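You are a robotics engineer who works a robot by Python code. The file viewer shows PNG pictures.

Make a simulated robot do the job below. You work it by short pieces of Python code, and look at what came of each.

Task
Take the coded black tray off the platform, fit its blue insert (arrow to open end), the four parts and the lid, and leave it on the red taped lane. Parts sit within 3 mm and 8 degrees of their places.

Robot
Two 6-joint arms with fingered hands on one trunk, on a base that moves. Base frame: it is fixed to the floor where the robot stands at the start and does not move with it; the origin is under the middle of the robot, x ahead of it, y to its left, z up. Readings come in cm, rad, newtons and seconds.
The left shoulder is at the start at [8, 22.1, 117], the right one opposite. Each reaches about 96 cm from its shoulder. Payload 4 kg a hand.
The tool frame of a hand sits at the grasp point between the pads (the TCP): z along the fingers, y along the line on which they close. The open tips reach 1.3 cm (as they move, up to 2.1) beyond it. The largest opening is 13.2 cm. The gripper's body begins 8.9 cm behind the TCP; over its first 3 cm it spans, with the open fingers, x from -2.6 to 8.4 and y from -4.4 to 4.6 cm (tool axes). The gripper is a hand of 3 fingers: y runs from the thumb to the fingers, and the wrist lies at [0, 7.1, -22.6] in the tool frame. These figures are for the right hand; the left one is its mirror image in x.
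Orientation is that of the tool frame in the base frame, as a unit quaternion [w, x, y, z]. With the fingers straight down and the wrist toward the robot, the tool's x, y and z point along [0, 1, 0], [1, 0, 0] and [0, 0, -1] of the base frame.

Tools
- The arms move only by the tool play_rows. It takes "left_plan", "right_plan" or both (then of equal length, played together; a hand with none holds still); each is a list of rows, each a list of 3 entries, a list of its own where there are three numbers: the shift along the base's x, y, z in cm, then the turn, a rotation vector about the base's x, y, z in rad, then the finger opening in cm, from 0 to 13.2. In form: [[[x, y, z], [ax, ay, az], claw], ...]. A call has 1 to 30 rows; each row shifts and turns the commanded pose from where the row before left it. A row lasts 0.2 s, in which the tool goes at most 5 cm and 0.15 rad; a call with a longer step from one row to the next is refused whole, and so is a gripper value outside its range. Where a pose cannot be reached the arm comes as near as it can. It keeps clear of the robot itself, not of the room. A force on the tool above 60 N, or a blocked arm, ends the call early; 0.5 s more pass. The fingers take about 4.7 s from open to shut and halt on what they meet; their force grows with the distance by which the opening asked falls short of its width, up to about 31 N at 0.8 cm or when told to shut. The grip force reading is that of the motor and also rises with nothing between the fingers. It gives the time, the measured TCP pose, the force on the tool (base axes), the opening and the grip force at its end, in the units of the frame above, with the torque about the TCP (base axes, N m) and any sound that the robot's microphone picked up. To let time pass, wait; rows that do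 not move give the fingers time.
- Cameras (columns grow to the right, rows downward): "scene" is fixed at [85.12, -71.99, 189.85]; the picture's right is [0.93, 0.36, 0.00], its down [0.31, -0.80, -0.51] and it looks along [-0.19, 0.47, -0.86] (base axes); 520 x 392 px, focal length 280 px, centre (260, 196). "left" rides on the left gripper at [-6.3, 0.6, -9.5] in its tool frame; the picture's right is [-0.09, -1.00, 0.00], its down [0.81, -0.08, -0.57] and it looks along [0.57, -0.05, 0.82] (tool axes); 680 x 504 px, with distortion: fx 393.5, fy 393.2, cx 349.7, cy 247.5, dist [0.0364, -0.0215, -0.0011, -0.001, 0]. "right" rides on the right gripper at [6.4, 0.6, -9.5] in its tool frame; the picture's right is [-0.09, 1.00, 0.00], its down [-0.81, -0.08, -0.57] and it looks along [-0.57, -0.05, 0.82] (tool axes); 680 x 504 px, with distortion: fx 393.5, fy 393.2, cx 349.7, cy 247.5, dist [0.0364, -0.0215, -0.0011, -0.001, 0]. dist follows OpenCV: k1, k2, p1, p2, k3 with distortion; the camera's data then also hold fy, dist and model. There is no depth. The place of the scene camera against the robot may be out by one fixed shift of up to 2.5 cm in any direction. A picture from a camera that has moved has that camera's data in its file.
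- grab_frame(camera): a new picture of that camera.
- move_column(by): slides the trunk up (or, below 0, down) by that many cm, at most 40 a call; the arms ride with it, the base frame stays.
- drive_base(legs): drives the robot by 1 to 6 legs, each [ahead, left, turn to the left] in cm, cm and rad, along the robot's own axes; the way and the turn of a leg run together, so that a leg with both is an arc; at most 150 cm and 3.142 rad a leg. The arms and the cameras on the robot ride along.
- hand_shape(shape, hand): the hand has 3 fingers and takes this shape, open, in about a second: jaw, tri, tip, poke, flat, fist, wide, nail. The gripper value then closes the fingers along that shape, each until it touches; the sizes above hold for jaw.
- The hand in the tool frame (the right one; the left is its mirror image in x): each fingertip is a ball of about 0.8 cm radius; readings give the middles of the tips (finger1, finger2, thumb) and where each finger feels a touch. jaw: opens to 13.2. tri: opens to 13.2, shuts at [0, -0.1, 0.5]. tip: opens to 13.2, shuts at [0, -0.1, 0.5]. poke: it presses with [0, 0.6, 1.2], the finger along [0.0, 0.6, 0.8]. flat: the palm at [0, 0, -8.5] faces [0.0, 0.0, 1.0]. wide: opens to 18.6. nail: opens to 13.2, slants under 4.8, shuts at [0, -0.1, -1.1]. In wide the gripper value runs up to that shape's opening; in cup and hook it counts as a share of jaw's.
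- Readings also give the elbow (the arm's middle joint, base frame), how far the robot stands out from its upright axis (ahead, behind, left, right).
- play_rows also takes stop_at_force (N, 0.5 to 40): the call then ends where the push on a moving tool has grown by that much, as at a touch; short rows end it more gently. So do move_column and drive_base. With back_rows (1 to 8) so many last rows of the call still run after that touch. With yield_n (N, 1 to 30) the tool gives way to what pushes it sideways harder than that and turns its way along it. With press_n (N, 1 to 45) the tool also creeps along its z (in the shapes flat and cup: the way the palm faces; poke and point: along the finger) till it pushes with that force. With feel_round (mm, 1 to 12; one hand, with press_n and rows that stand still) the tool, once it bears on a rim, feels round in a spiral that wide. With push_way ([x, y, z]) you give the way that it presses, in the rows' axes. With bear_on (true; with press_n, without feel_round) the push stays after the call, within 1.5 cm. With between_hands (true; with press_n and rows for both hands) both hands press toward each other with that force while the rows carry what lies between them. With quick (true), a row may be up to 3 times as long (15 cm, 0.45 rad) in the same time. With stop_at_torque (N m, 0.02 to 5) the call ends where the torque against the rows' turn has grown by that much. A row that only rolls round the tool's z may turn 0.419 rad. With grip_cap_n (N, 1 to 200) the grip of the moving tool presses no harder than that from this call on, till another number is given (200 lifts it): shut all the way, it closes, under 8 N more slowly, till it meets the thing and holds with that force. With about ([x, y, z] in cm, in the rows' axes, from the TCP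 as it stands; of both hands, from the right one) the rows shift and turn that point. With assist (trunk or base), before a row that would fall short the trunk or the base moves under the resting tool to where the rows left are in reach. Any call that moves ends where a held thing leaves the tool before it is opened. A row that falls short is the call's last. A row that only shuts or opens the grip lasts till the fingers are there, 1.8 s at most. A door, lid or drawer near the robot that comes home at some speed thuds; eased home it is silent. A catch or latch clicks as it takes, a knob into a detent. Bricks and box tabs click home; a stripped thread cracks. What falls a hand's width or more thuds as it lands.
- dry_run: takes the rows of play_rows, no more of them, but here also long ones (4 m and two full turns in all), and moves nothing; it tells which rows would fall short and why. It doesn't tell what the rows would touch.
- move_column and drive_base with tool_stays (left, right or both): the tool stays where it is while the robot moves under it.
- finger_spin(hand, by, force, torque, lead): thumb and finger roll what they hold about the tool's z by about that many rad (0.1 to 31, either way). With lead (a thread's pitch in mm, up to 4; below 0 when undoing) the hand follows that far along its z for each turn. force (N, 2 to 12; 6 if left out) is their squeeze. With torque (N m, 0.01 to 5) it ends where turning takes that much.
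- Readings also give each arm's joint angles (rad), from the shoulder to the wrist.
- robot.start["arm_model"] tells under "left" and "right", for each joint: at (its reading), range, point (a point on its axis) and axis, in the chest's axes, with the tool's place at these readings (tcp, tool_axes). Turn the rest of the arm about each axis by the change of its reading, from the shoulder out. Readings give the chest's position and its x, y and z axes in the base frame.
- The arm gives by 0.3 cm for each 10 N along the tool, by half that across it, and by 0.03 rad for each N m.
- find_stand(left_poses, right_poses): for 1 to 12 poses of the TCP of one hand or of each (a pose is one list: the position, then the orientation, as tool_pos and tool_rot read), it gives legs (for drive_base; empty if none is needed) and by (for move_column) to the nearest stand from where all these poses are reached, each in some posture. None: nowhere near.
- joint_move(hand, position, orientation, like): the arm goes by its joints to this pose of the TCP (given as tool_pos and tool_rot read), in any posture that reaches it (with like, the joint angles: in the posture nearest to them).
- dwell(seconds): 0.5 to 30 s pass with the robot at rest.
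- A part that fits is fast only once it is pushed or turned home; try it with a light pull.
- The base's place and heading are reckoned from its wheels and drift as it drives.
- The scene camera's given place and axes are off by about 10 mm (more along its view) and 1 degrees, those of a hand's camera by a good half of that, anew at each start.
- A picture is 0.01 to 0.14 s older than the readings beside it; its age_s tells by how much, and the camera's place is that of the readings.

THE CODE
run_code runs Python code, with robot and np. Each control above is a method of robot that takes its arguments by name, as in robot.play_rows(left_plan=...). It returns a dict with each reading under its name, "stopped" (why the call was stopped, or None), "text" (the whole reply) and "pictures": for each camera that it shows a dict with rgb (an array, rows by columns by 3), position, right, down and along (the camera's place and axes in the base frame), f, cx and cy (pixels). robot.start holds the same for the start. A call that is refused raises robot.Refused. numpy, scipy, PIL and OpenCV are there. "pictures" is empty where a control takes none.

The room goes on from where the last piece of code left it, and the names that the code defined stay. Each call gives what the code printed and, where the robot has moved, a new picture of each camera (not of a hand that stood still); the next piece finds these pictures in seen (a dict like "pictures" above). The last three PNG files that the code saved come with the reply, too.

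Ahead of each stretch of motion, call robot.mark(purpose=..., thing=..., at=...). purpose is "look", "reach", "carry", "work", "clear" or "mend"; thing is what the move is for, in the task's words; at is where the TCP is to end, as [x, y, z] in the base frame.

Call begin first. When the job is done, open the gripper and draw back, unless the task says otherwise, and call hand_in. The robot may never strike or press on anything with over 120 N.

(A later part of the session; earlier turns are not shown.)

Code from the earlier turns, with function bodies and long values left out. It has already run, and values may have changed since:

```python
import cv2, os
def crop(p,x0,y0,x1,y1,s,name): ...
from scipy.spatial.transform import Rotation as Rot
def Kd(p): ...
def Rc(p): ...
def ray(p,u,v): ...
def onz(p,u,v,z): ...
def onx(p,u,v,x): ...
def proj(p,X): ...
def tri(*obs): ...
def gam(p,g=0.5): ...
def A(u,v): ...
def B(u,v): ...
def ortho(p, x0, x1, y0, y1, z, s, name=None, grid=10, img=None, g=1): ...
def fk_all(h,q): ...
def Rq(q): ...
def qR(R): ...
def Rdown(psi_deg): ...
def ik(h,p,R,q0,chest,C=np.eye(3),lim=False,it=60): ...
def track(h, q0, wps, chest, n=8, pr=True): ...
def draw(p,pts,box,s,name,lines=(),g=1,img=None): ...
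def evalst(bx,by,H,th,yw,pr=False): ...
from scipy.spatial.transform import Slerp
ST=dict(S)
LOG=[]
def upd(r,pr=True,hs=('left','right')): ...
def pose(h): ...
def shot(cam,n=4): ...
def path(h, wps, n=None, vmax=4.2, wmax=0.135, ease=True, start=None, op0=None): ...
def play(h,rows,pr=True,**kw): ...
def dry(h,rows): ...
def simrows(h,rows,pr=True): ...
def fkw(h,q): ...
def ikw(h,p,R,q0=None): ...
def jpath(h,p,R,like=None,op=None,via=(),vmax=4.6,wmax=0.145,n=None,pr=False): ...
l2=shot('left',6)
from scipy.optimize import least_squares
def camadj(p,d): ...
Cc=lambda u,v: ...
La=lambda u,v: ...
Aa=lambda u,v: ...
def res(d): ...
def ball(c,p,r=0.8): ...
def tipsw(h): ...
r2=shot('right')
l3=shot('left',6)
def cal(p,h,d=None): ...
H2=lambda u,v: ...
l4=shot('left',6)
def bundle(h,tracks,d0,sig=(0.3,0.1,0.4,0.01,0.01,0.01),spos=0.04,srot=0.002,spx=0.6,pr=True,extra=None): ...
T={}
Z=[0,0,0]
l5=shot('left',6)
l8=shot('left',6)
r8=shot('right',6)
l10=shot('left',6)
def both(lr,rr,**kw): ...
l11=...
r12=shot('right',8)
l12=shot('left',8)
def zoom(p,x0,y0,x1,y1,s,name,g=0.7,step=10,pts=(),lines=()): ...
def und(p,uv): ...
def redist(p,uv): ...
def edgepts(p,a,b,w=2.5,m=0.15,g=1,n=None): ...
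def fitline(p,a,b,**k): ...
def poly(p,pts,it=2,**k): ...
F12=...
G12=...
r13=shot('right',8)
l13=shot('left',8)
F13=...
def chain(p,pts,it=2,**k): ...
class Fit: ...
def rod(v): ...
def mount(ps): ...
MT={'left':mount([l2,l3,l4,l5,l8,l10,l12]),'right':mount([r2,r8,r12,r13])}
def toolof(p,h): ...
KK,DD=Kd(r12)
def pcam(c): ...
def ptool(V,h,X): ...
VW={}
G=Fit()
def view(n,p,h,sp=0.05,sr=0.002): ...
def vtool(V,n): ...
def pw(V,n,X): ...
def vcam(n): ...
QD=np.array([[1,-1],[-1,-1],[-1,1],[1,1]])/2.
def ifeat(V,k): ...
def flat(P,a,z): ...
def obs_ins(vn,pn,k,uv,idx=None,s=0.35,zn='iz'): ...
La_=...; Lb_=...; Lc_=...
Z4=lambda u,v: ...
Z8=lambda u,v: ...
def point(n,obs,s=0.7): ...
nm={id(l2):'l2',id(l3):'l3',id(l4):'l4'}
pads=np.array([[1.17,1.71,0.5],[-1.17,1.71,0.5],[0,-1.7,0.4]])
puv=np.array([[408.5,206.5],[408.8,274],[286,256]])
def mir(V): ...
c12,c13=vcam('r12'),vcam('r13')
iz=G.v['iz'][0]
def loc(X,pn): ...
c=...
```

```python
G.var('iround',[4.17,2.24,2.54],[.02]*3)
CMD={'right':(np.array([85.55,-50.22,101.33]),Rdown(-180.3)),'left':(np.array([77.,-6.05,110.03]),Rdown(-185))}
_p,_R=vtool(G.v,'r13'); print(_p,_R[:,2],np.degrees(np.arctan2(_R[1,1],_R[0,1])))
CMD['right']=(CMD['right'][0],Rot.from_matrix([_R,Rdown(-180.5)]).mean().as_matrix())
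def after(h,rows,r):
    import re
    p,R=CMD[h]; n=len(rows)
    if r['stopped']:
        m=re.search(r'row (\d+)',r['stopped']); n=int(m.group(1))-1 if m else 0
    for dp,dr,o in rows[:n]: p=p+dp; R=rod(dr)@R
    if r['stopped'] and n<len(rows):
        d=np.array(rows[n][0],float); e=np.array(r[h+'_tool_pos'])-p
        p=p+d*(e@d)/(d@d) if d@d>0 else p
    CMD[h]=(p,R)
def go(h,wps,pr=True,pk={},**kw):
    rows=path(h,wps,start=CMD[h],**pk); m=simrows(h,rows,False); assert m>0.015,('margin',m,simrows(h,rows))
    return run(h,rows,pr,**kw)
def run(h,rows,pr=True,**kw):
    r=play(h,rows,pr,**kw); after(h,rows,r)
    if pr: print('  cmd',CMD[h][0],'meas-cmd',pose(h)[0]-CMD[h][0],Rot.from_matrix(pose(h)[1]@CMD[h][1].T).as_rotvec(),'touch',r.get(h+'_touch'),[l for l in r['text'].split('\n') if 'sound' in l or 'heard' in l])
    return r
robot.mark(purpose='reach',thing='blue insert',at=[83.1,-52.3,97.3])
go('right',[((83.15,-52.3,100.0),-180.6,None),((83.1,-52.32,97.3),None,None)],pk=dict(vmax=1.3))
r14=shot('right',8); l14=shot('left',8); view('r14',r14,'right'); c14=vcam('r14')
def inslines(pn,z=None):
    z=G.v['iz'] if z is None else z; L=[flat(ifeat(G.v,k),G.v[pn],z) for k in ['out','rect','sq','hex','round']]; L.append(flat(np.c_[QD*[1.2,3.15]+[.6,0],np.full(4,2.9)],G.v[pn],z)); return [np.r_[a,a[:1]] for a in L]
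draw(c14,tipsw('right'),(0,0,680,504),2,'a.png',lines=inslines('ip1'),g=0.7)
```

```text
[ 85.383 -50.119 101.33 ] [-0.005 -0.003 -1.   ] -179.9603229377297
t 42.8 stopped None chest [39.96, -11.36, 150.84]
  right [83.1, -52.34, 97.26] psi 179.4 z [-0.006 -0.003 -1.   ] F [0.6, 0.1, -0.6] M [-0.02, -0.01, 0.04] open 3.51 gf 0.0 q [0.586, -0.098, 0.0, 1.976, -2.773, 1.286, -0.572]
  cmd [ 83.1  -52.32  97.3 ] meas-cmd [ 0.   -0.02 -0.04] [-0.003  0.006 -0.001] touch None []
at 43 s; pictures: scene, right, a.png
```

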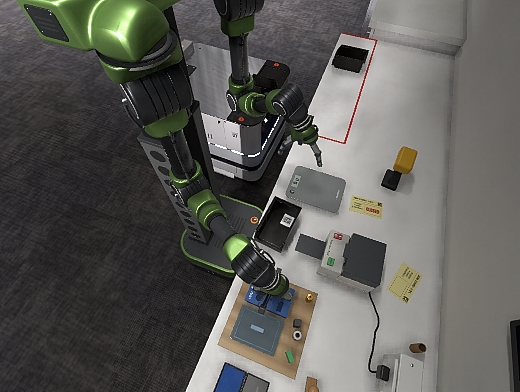

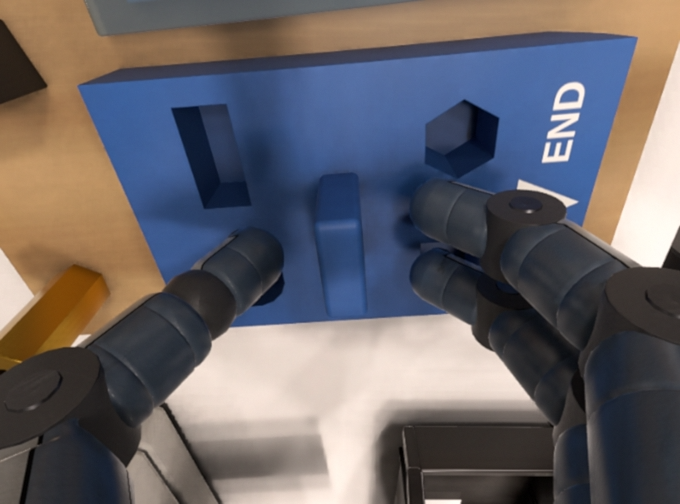

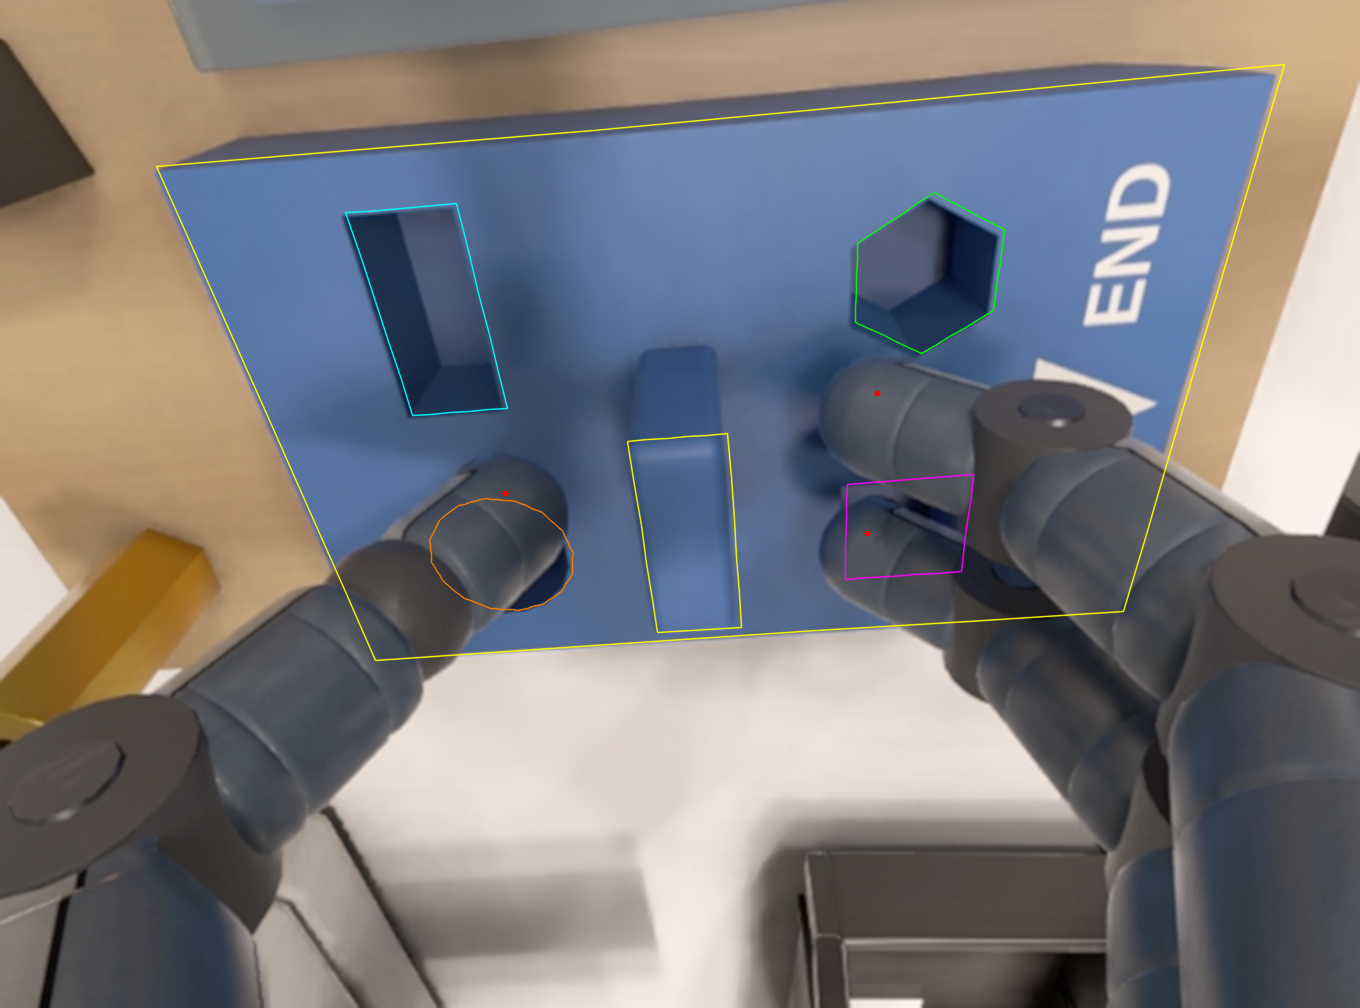

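```python
obs_ins('r14','ip1','rect',poly(r14,[H2(343,215),H2(453,207),H2(503,410),H2(409,417)]))
obs_ins('r14','ip1','hex',poly(r14,[H2(929,197),H2(998,236),H2(988,316),H2(914,357),H2(850,325),H2(851,247)]))
obs_ins('r14','ip1','out',chain(r14,[H2(325,555),H2(156,173),H2(1275,74),H2(1165,440)]),[0,1],s=0.5)
G.solve(); G.show('cright','idim','iz','ip1','vr14')
r=run('right',[[Z,Z,1.8],[Z,Z,0.0],[Z,Z,0.0]],grip_cap_n=20); print(r['right_fingertips'])
r15=shot('right',8); view('r15',r15,'right'); c15=vcam('r15')
draw(c15,tipsw('right'),(0,0,680,504),2,'a.png',lines=inslines('ip1'),g=0.7)
```

```text
rms 0.68 ; worst: [('r13 ip1 sq0', 2.5), ('PplrimN l3', 2.9), ('PpllipN l2', 4.0), ('prior vr13', 2.4)]
cright [0.0254, 0.0546, 0.334, -0.0013, 0.0156, -0.0105] sd [0.108, 0.057, 0.203, 0.003, 0.003, 0.003]
idim [14.3654, 9.0675] sd [0.053, 0.037]
iz [95.3088] sd [0.196]
ip1 [82.5461, -52.2886, -0.013] sd [0.067, 0.094, 0.004]
vr14 [-0.0372, -0.0299, 0.0075, -0.0001, -0.0003, 0.0019] sd [0.044, 0.038, 0.038, 0.002, 0.002, 0.002]
t 44.9 stopped None chest [39.96, -11.37, 150.84]
  right [83.09, -52.33, 97.23] psi 179.4 z [-0.007 -0.004 -1.   ] F [0.0, 0.0, 0.1] M [0.0, 0.01, 0.01] open 0.98 gf 19.8 q [0.586, -0.099, 0.0, 1.976, -2.773, 1.286, -0.572]
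  cmd [ 83.1  -52.32  97.3 ] meas-cmd [-0.01 -0.01 -0.07] [-0.004  0.007  0.001] touch [[1.14, 0.38, 0.5], [-1.1, 0.42, 0.48], [0.0, -0.77, 0.33]] []
[[1.26, 0.99, 0.49], [-1.25, 1.07, 0.53], [-0.05, -1.41, 0.3]]
at 45 s; pictures: scene, right, a.png
```

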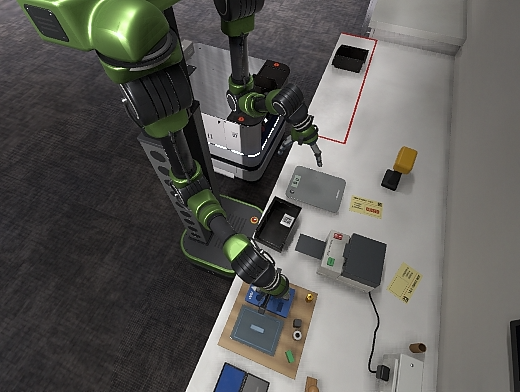

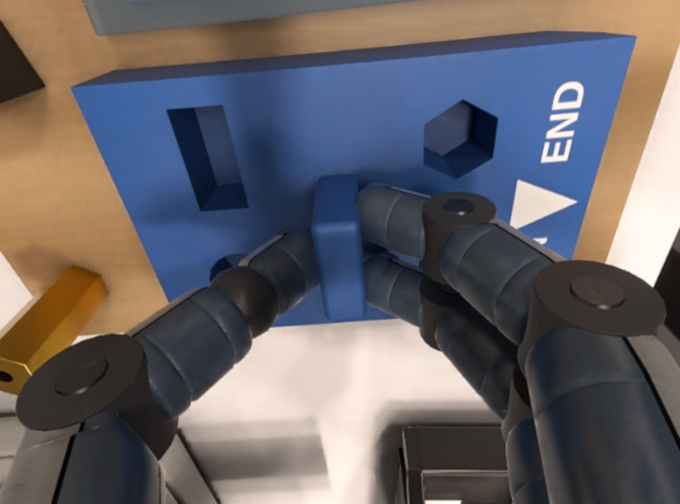

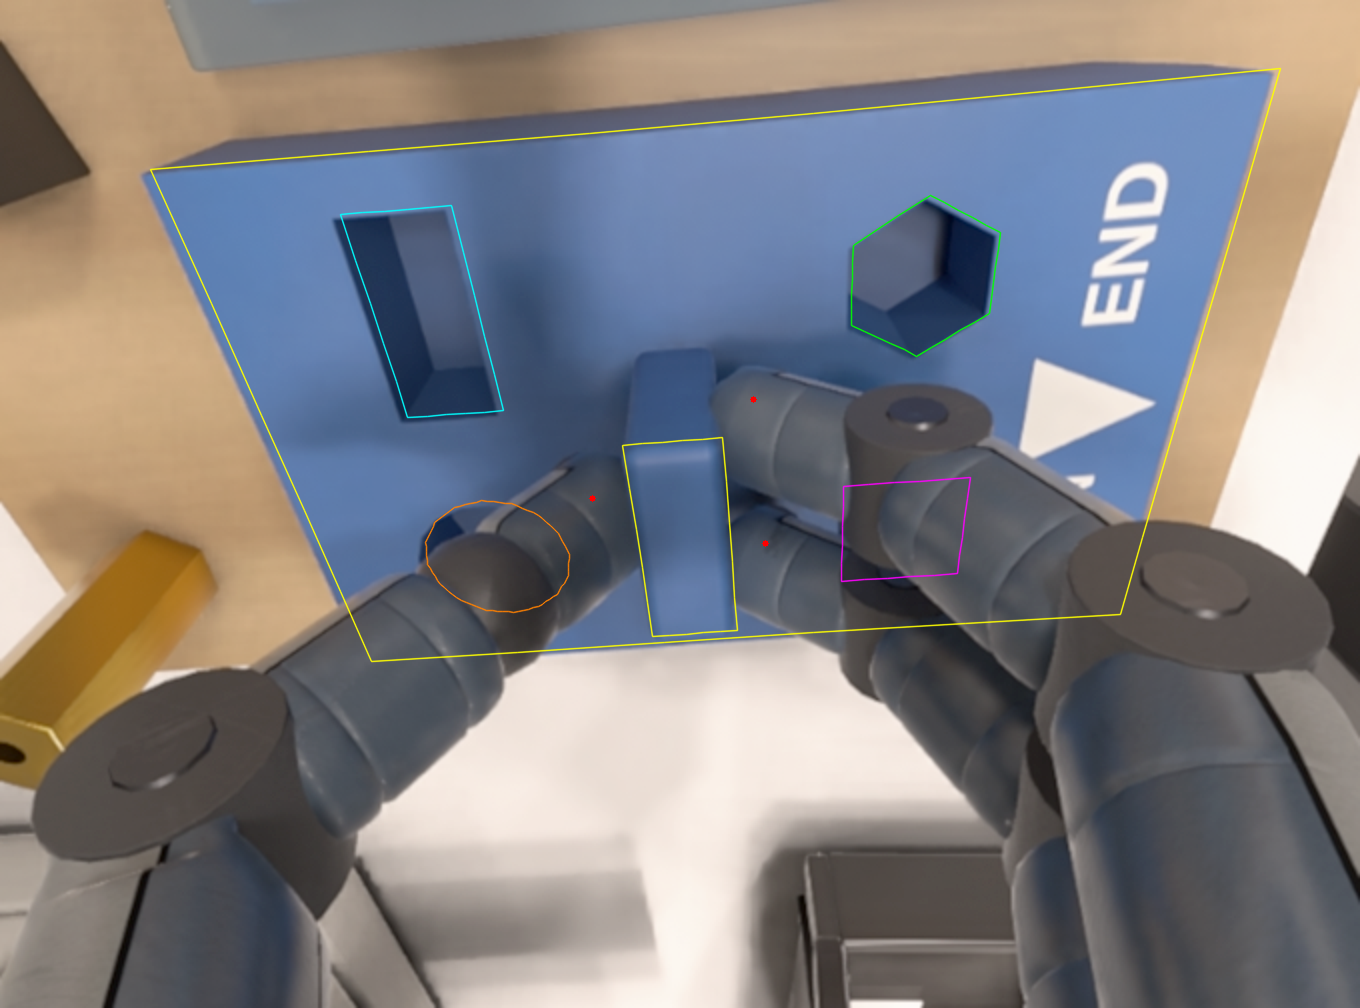

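```python
zoom(l11,120,0,600,400,3,'a.png',g=0.45,step=20)
zoom(l10,120,250,500,450,4,'b.png',g=0.45)
zoom(r15,380,400,580,504,6,'c.png',g=0.5)
```

```text
at 45 s; pictures: a.png, b.png, c.png
```

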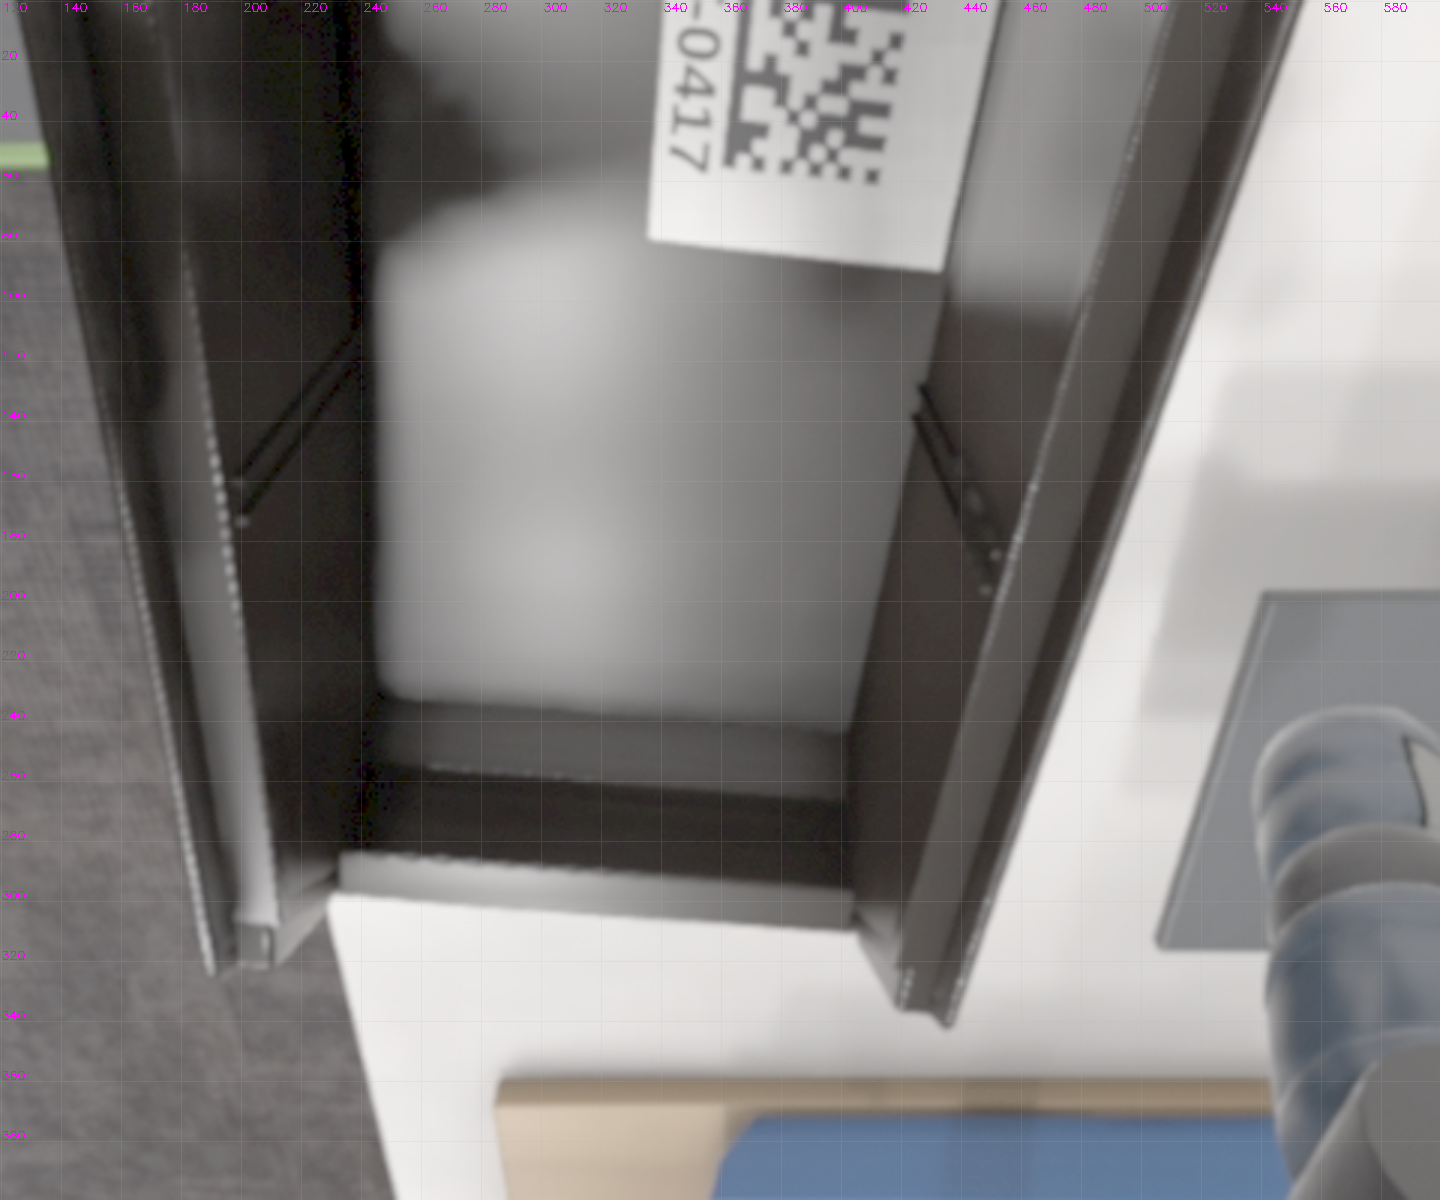

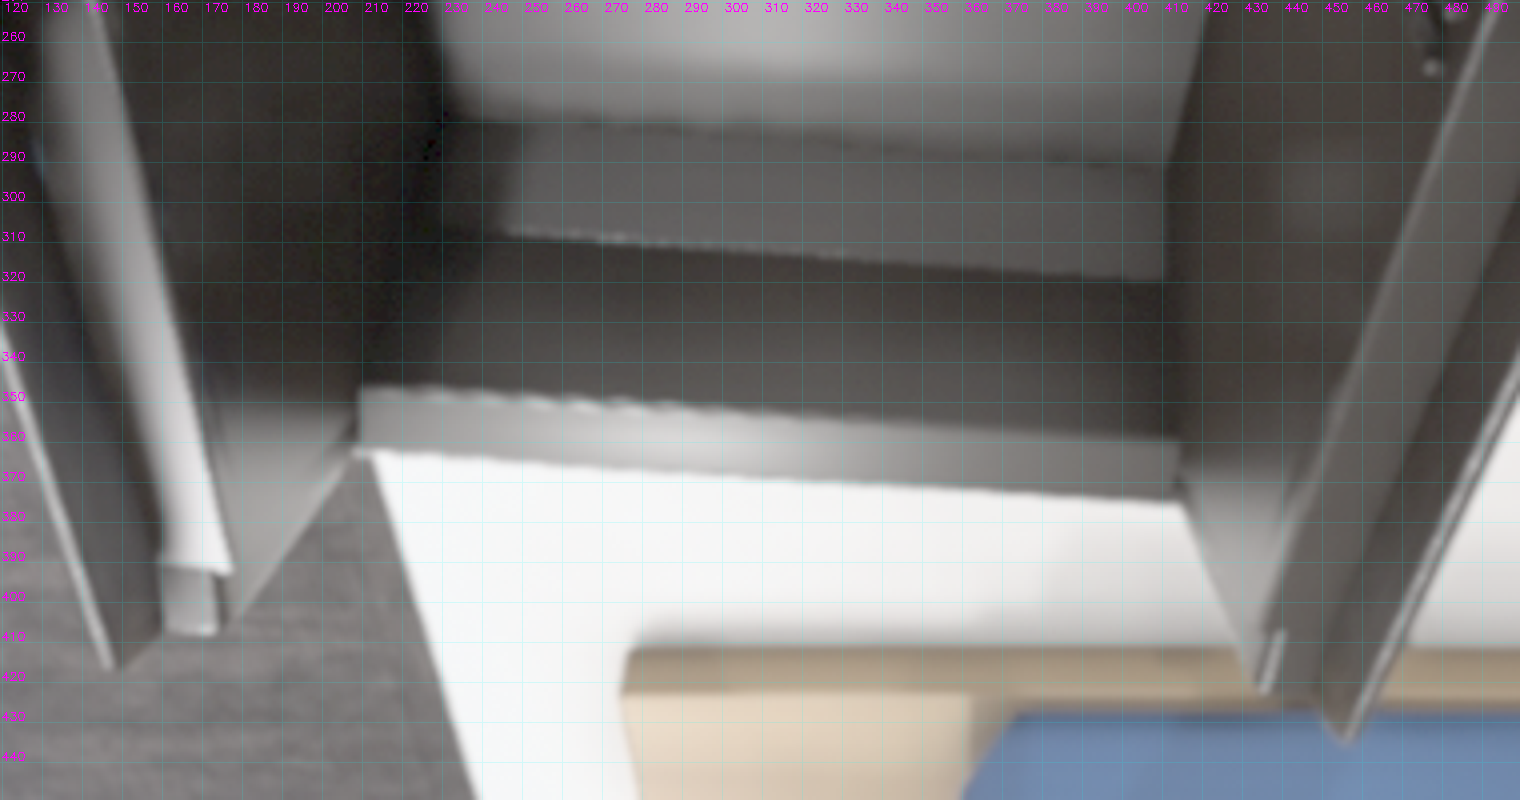

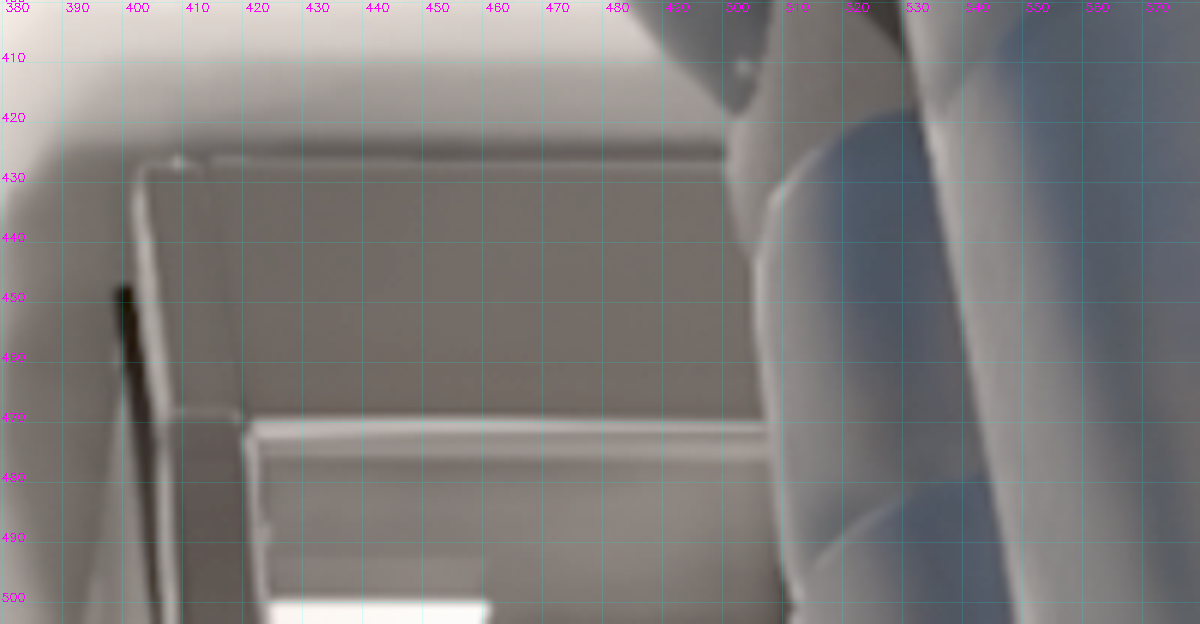

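```python
view('l11',l11,'left'); G.var('tp',[77.3,-27.5,np.radians(85)],[3,0.001,1])
for k,v in dict(rimf=[-7.5,5.6,99.3],lipo=[-8.8,4.7,95.8],lipi=[-8,4.7,95.8],rimb=[8,5.6,99.5],ledf=[-7,4.7,98.7],botb=[7.5,5,92]).items(): G.var('t'+k,v,[2,1,2])
G.var('tledb',[7.2]); G.var('tflo',[-6.5,92.3])
def tpair(V,k):
    a=np.r_[V['tledb'],V['tledf'][1:]] if k=='ledb' else (np.r_[V['tflo'][0],V['tlipi'][1],V['tflo'][1]] if k=='flo' else V['t'+k])
    return np.array([a,a*[1,-1,1]])
def obs_tray(vn,k,N,F,s=1.0,pn='tp'):
    idx=[i for i,a in enumerate((N,F)) if a is not None]; uv=np.array([(N,F)[i] for i in idx],float)
    G.add(f'{vn} tray {k}',lambda V:(pw(V,vn,flat(tpair(V,k)[idx],V[pn],0))-uv)/s)
for a in [('l10','rimf',(147,418),(456.5,436)),('l11','rimf',(190,325),(436.5,342.5)),('l12','rimf',(277.5,429),(395,436)),('r12','rimf',None,(523.5,382),2),
 ('l10','ledf',(177.5,393),(434,409),1.3),('l11','ledf',(212,308),(419,323),1.3),('r12','ledf',(510,375),(398.5,367),2),
 ('l10','lipo',(207.5,362),(415,375.3),.7),('l11','lipo',(229,297.5),(405.5,310),.7),('l12','lipo',(290,404),(382,409),.7),('r12','lipo',(506,328),(398,319.5)),('r15','lipo',None,(421.5,470.5)),
 ('l10','lipi',(209,346),(414.5,359.5)),('l11','lipi',(233,284),(404,296.5)),('l12','lipi',(291,397.5),(381.5,402)),('r12','lipi',(502,334),(399,325.5),1.5),
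 ('l12','rimb',(276,310),(430,321.5)),('r12','rimb',(472,473.3),(365,467.3)),('r12','ledb',(465,459.5),(375,453.5)),
 ('l10','flo',None,(411,292),1.5),('l11','flo',(245,232),(402,244),1.5),('l12','flo',None,(381,368),1.5),('l12','botb',(297,260),(405,268.5))]: obs_tray(*a)
G.add('rimlevel',lambda V:(V['trimf'][1:]-V['trimb'][1:])/0.03)
point('label',[('l10',(332,106)),('l11',(335.3,79.3)),('r12',(421.3,372)),('r13',(478.3,431.8)),('r15',(461.5,499.5))])
G.add('floorlab',lambda V:[(V['Plabel'][2]-V['tflo'][1]-0.03)/0.05,(V['Plabel'][2]-V['tbotb'][2]-0.3)/0.15])
point('brd',[('r12',(505,215.7)),('r13',(610.5,210.5)),('l12',(311.8,430)),('l10',(274.5,423)),('l11',(284,367.5))])
point('tongue2',[('r12',(342,394.5)),('r13',H2(749,964)),('l12',(440.6,372.8)),('l11',(541.5,199.5))],1.2)
G.add('r14=r15',lambda V:np.r_[(vtool(V,'r14')[0]-vtool(V,'r15')[0])/0.03,(vtool(V,'r14')[1]-vtool(V,'r15')[1]).ravel()/0.002])
G.solve(); G.show('cleft','cright','armL','idim','iz','tp','trimf','trimb','tledf','tledb','tlipo','tlipi','tflo','tbotb','Plabel','Pbrd','Ptongue')
def traylines(pn='tp'):
    V=G.v; g=lambda k:flat(tpair(V,k),V[pn],0)
    return [[g('rimf')[0],g('rimb')[0],g('rimb')[1],g('rimf')[1]],[g('ledf')[0],g('ledb')[0],g('ledb')[1],g('ledf')[1]],[*g('lipi'),*g('lipo')[::-1]],g('flo')]
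draw(vcam('r12'),[],(350,290,540,490),5,'a.png',lines=traylines(),g=0.45)
cl=vcam('l12'); a=G.v['ip1']; iz=G.v['iz'][0]
def ony(p,u,v,y): o,r=ray(p,u,v); return o+r*(y-o[1])/r[1]
print('insert side profile',[loc(ony(cl,*uv,a[1]+4.53),'ip1') for uv in [(346.5,439.6),(340,449),(336.8,458.3),(451,439.6),(455,458)]])
```

```text
rms 3.03 ; worst: [('r13 ip1 sq0', 2.6), ('PplrimN l3', 2.9), ('PpllipN l2', 4.0), ('r12 tray rimf', 66.4), ('l11 tray lipo', 2.4), ('prior vr13', 2.5)]
cleft [-0.5424, -0.723, -0.0415, 0.0009, 0.0017, 0.0134] sd [0.11, 0.073, 0.207, 0.002, 0.003, 0.003]
cright [0.0008, 0.0523, 0.3797, -0.0016, 0.0146, -0.01] sd [0.099, 0.055, 0.193, 0.003, 0.003, 0.003]
armL [-0.0997, -0.0326, 0.0696] sd [0.092, 0.138, 0.094]
idim [14.3571, 9.0675] sd [0.049, 0.035]
iz [95.2707] sd [0.189]
tp [76.7292, -27.5, 1.4602] sd [0.093, 0.001, 0.003]
trimf [-6.8596, 5.4844, 99.6175] sd [0.135, 0.04, 0.204]
trimb [8.2182, 5.4993, 99.6071] sd [0.139, 0.04, 0.203]
tledf [-6.5889, 4.7341, 98.7735] sd [0.123, 0.042, 0.201]
tledb [7.0453] sd [0.224]
tlipo [-8.8558, 4.8579, 95.62] sd [0.097, 0.031, 0.191]
tlipi [-7.9906, 4.7066, 95.4264] sd [0.111, 0.033, 0.198]
tflo [-6.7324, 92.1334] sd [0.127, 0.204]
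tbotb [6.9186, 4.8398, 91.8738] sd [0.178, 0.071, 0.247]
Plabel [76.922, -25.2585, 92.1636] sd [0.101, 0.114, 0.199]
Pbrd [72.4278, -45.5805, 92.7643] sd [0.079, 0.088, 0.191]
Ptongue [85.4198, -35.778, 97.2846] sd [0.078, 0.109, 0.195]
insert side profile [array([-5.951,  4.448, -2.423]), array([-6.751,  4.436, -1.252]), array([-7.121,  4.431, -0.132]), array([ 7.166,  4.63 , -2.291]), array([ 7.151,  4.63 , -0.026])]
at 45 s; pictures: a.png
```

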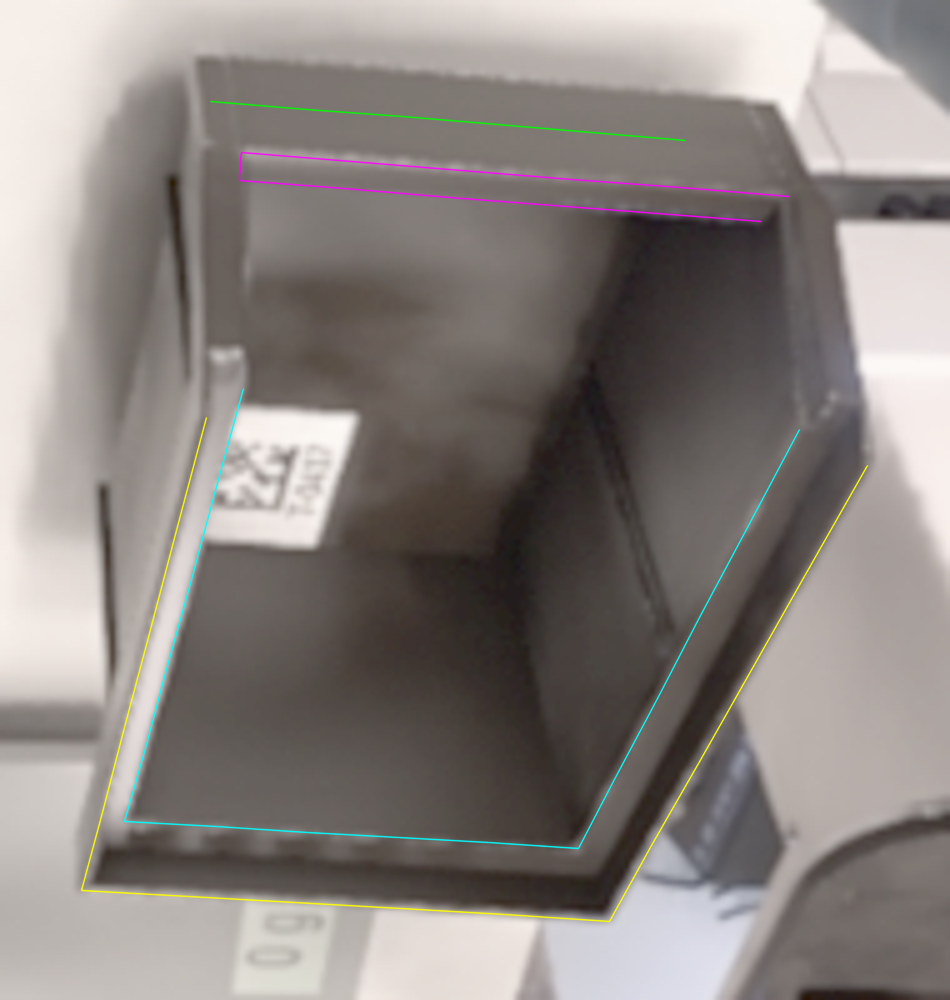

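```python
obs_tray('r12','rimf',(523.5,382),None,2); G.solve(); G.show('tp','tledb','tlipi')
robot.mark(purpose='carry',thing='blue insert',at=[76.7,-27.6,96.6])
r=run('right',[[[0,0,dz],Z,0.0] for dz in [0.3,0.7,1.2,1.2,0.6]]); print(r['right_fingertips'])
r16=shot('right',8); l16=shot('left',4); view('r16',r16,'right')
def held(V,n,P): a=V[n]; return P@(rod(a[3:])@RH0).T+a[:3]
p_,R_=vtool(G.v,'r14'); RH0=Rdown(180).T
G.var('h16',np.r_[R_.T@(np.r_[G.v['ip1'][:2],G.v['iz']]-p_),Rot.from_matrix(R_.T@rod([0,0,G.v['ip1'][2]])@RH0.T).as_rotvec()]); print(G.v['h16'])
def heldlines(hn,vn):
    p,R=vtool(G.v,vn); L=[held(G.v,hn,ifeat(G.v,k))@R.T+p for k in ['out','rect','hex','arrow']]; return [np.r_[a,a[:1]] for a in L]
draw(vcam('r16'),[],(0,0,680,504),2,'a.png',lines=heldlines('h16','r16'),g=0.7)
```

```text
rms 0.63 ; worst: [('r13 ip1 sq0', 2.5), ('PplrimN l3', 2.9), ('PpllipN l2', 4.0), ('l11 tray lipo', 2.5), ('prior vr13', 2.5)]
tp [76.7431, -27.5, 1.4602] sd [0.092, 0.001, 0.003]
tledb [6.9914] sd [0.222]
tlipi [-8.0127, 4.7048, 95.409] sd [0.111, 0.033, 0.199]
t 46.5 stopped None chest [39.97, -11.38, 150.84]
  right [83.0, -52.21, 101.27] psi 179.4 z [-0.006 -0.003 -1.   ] F [0.1, 0.2, -0.7] M [0.0, -0.07, 0.03] open 0.99 gf 19.8 q [0.585, -0.072, 0.0, 2.068, -2.786, 1.396, -0.527]
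  cmd [ 83.1  -52.32 101.3 ] meas-cmd [-0.1   0.11 -0.03] [-0.003  0.006 -0.001] touch [[1.18, 0.53, 0.27], [-1.13, 0.39, 0.4], [0.03, -0.78, 0.31]] []
[[1.26, 0.99, 0.49], [-1.25, 1.07, 0.53], [-0.04, -1.24, 0.26]]
[-0.01   0.444  2.043  0.007 -0.004  0.005]
at 47 s; pictures: scene, right, a.png
```

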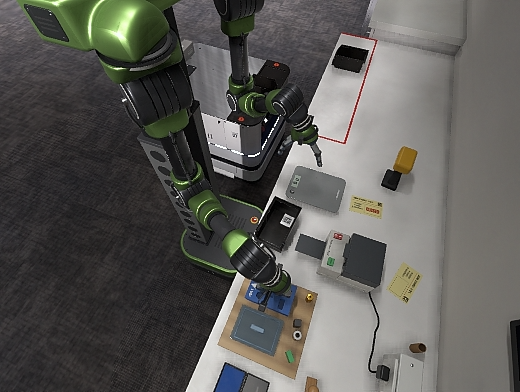

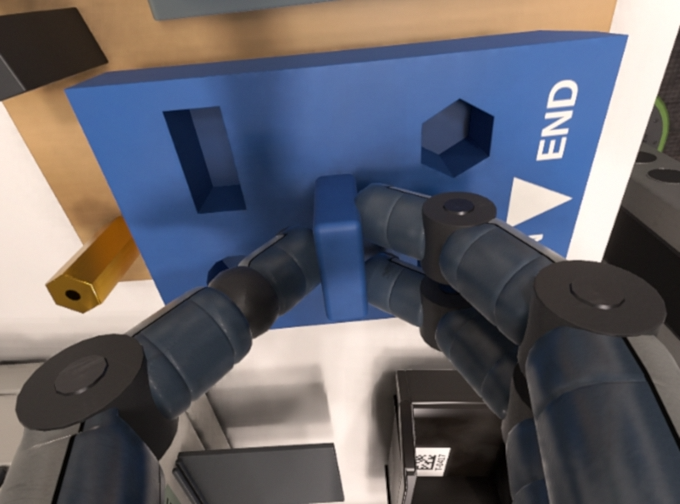

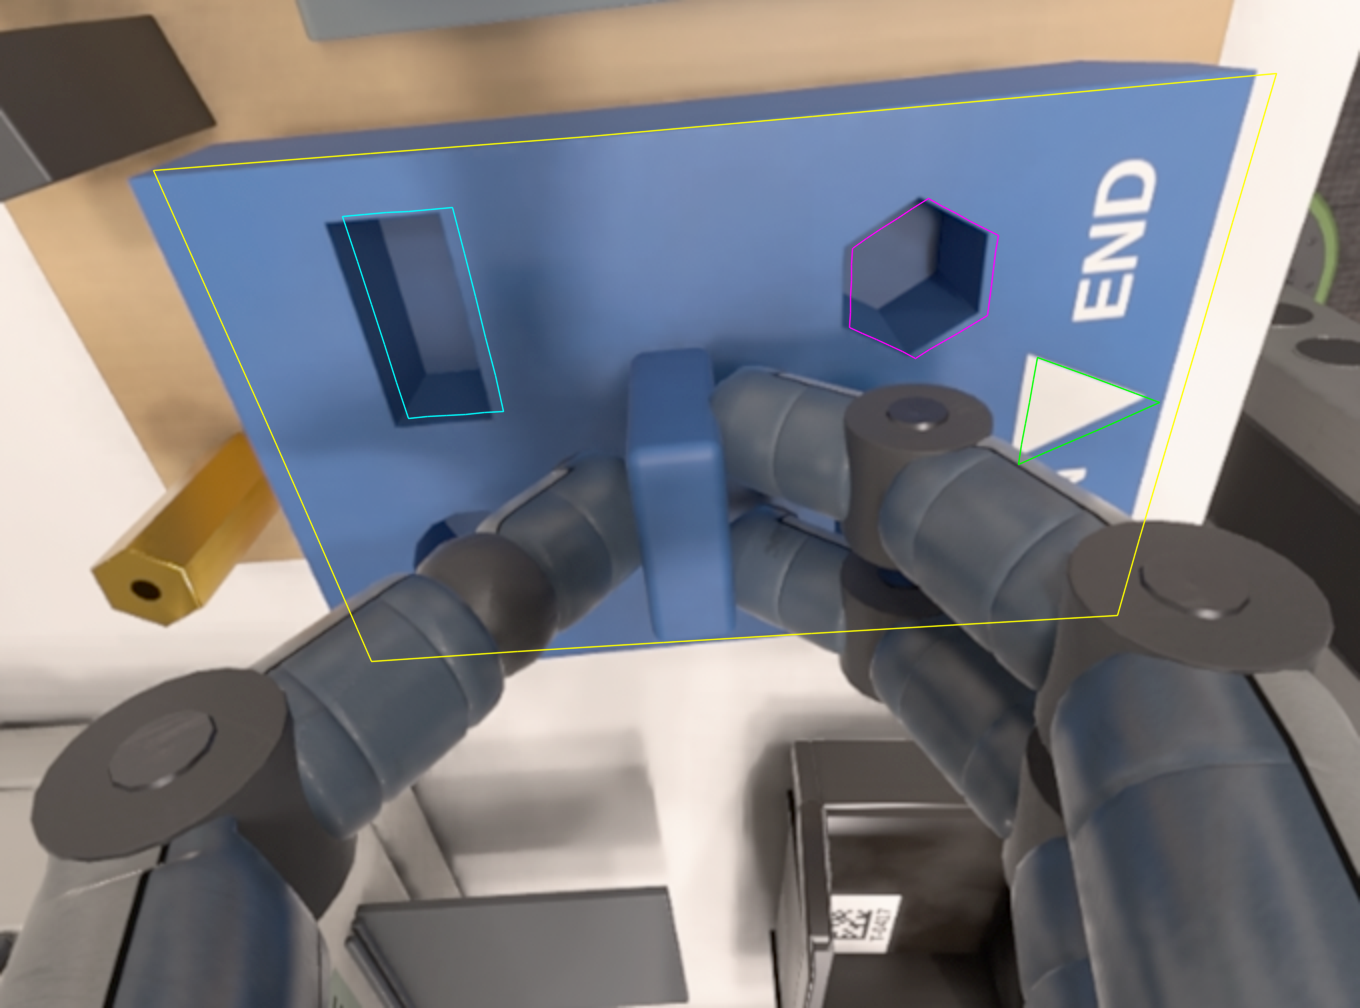

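```python
def obs_held(hn,k,uv,idx=None,s=0.4):
    uv=np.array(uv,float); idx=list(range(len(uv))) if idx is None else idx
    G.add(f'{hn} {k}',lambda V:(ptool(V,'right',held(V,hn,ifeat(V,k)[idx]))-uv)/s)
obs_held('h16','rect',poly(r16,[H2(326,223),H2(439,211),H2(493,419),H2(396,427)]))
obs_held('h16','hex',poly(r16,[H2(920,196),H2(988,235),H2(979,314),H2(907,356),H2(842,325),H2(843,247)]))
obs_held('h16','arrow',poly(r16,[H2(1029,353),H2(1146,397),H2(1011,460)],m=0.22))
obs_held('h16','out',chain(r16,[H2(315,570),H2(131,179),H2(1256,71),H2(1145,470)]),[0,1])
point('label',[('l10',(332,106)),('l11',(335.3,79.3)),('r12',(421.3,372)),('r13',(478.3,431.8)),('r15',(461.5,499.5)),('r16',H2(902,895))])
point('hextop',[('r12',(195.3,211.2)),('r13',H2(218,491)),('l12',(500.5,483.3)),('r16',H2(146,590))])
point('tongue',[('r12',(341.5,343.7)),('r13',H2(739,838)),('l12',(432.5,417.3)),('r16',H2(668,885))])
G.solve(); G.show('h16','tp','cright'); print(np.degrees(G.v['h16'][3:]))
def tool_for(hn,pos,yaw,RH=None):
    a=G.v[hn]; Rh=rod(a[3:])@(RH0 if RH is None else RH); R=rod([0,0,yaw])@Rh.T; return np.array(pos)-R@a[:3],R
tp=G.v['tp']; ic=flat(np.array([[-0.52,0,0]]),tp,0)[0]
pH,RHov=tool_for('h16',ic+[0,0,103.0],tp[2]); print(pH,RHov)
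Rm=Slerp([0,1],Rot.from_matrix([CMD['right'][1],RHov]))
wps=[((82.3,-50.5,105.3),Rm(0.12).as_matrix(),0),((78,-34,106.3),Rm(0.78).as_matrix(),0),(pH,RHov,0)]
rows=path('right',wps,start=CMD['right'],vmax=3,wmax=0.12); m=simrows('right',rows)
t=robot.dry_run(right_plan=rows)['text']; print(t)
if m>0.03 and t.startswith('every'):
    run('right',rows); r17=shot('right',8); l17=shot('left',8); view('r17',r17,'right')
    draw(vcam('r17'),[],(0,0,680,504),2,'a.png',lines=heldlines('h16','r17')[:3]+traylines(),g=0.55)
    draw(vcam('l12'),[],(240,250,480,504),4,'b.png',lines=heldlines('h16','r17')[:1]+traylines(),g=0.55,img=l17['rgb'])
```

```text
rms 0.62 ; worst: [('r13 ip1 sq0', 2.5), ('PplrimN l3', 2.9), ('PpllipN l2', 4.0), ('l11 tray lipo', 2.4), ('prior vr13', 2.4)]
h16 [0.0079, 0.3349, 1.9333, 0.0475, -0.0072, 0.0026] sd [0.083, 0.046, 0.189, 0.003, 0.005, 0.003]
tp [76.7384, -27.5, 1.4602] sd [0.092, 0.001, 0.003]
cright [-0.019, 0.0555, 0.3926, -0.0013, 0.0152, -0.0096] sd [0.098, 0.055, 0.194, 0.002, 0.002, 0.003]
[ 2.723 -0.412  0.146]
[ 76.705 -27.591 104.915] [[ 0.994 -0.108  0.002]
 [-0.108 -0.993 -0.048]
 [ 0.007  0.048 -0.999]]
margins [0.09, 0.13, 0.19, 0.23, 0.27, 0.26, 0.22, 0.19, 0.15, 0.12, 0.1, 0.09, 0.08, 0.08] q end [-0.01 -0.19  2.3  -2.45  1.93 -1.15] elbow [ 45. -33. 113.]
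every row is in reach
right fingertips at the last pose, as now bent (base frame): [[77.7, -28.7, 104.4], [75.3, -28.5, 104.4], [76.8, -26.3, 104.5]]
t 49.9 stopped None chest [39.81, -11.36, 151.02]
  right [76.65, -27.57, 105.0] psi -96.3 z [ 0.007 -0.05  -0.999] F [0.1, 0.2, -1.0] M [0.02, -0.02, 0.0] open 0.95 gf 19.7 q [0.003, -0.19, 0.0, 2.306, -2.447, 1.925, -1.155]
  cmd [ 76.705 -27.591 104.915] meas-cmd [-0.055  0.021  0.085] [-0.002 -0.005 -0.002] touch [[1.2, 0.45, 0.51], [-1.2, 0.4, 0.48], [-0.03, -0.7, 0.32]] []
at 50 s; pictures: scene, right, a.png, b.png
```

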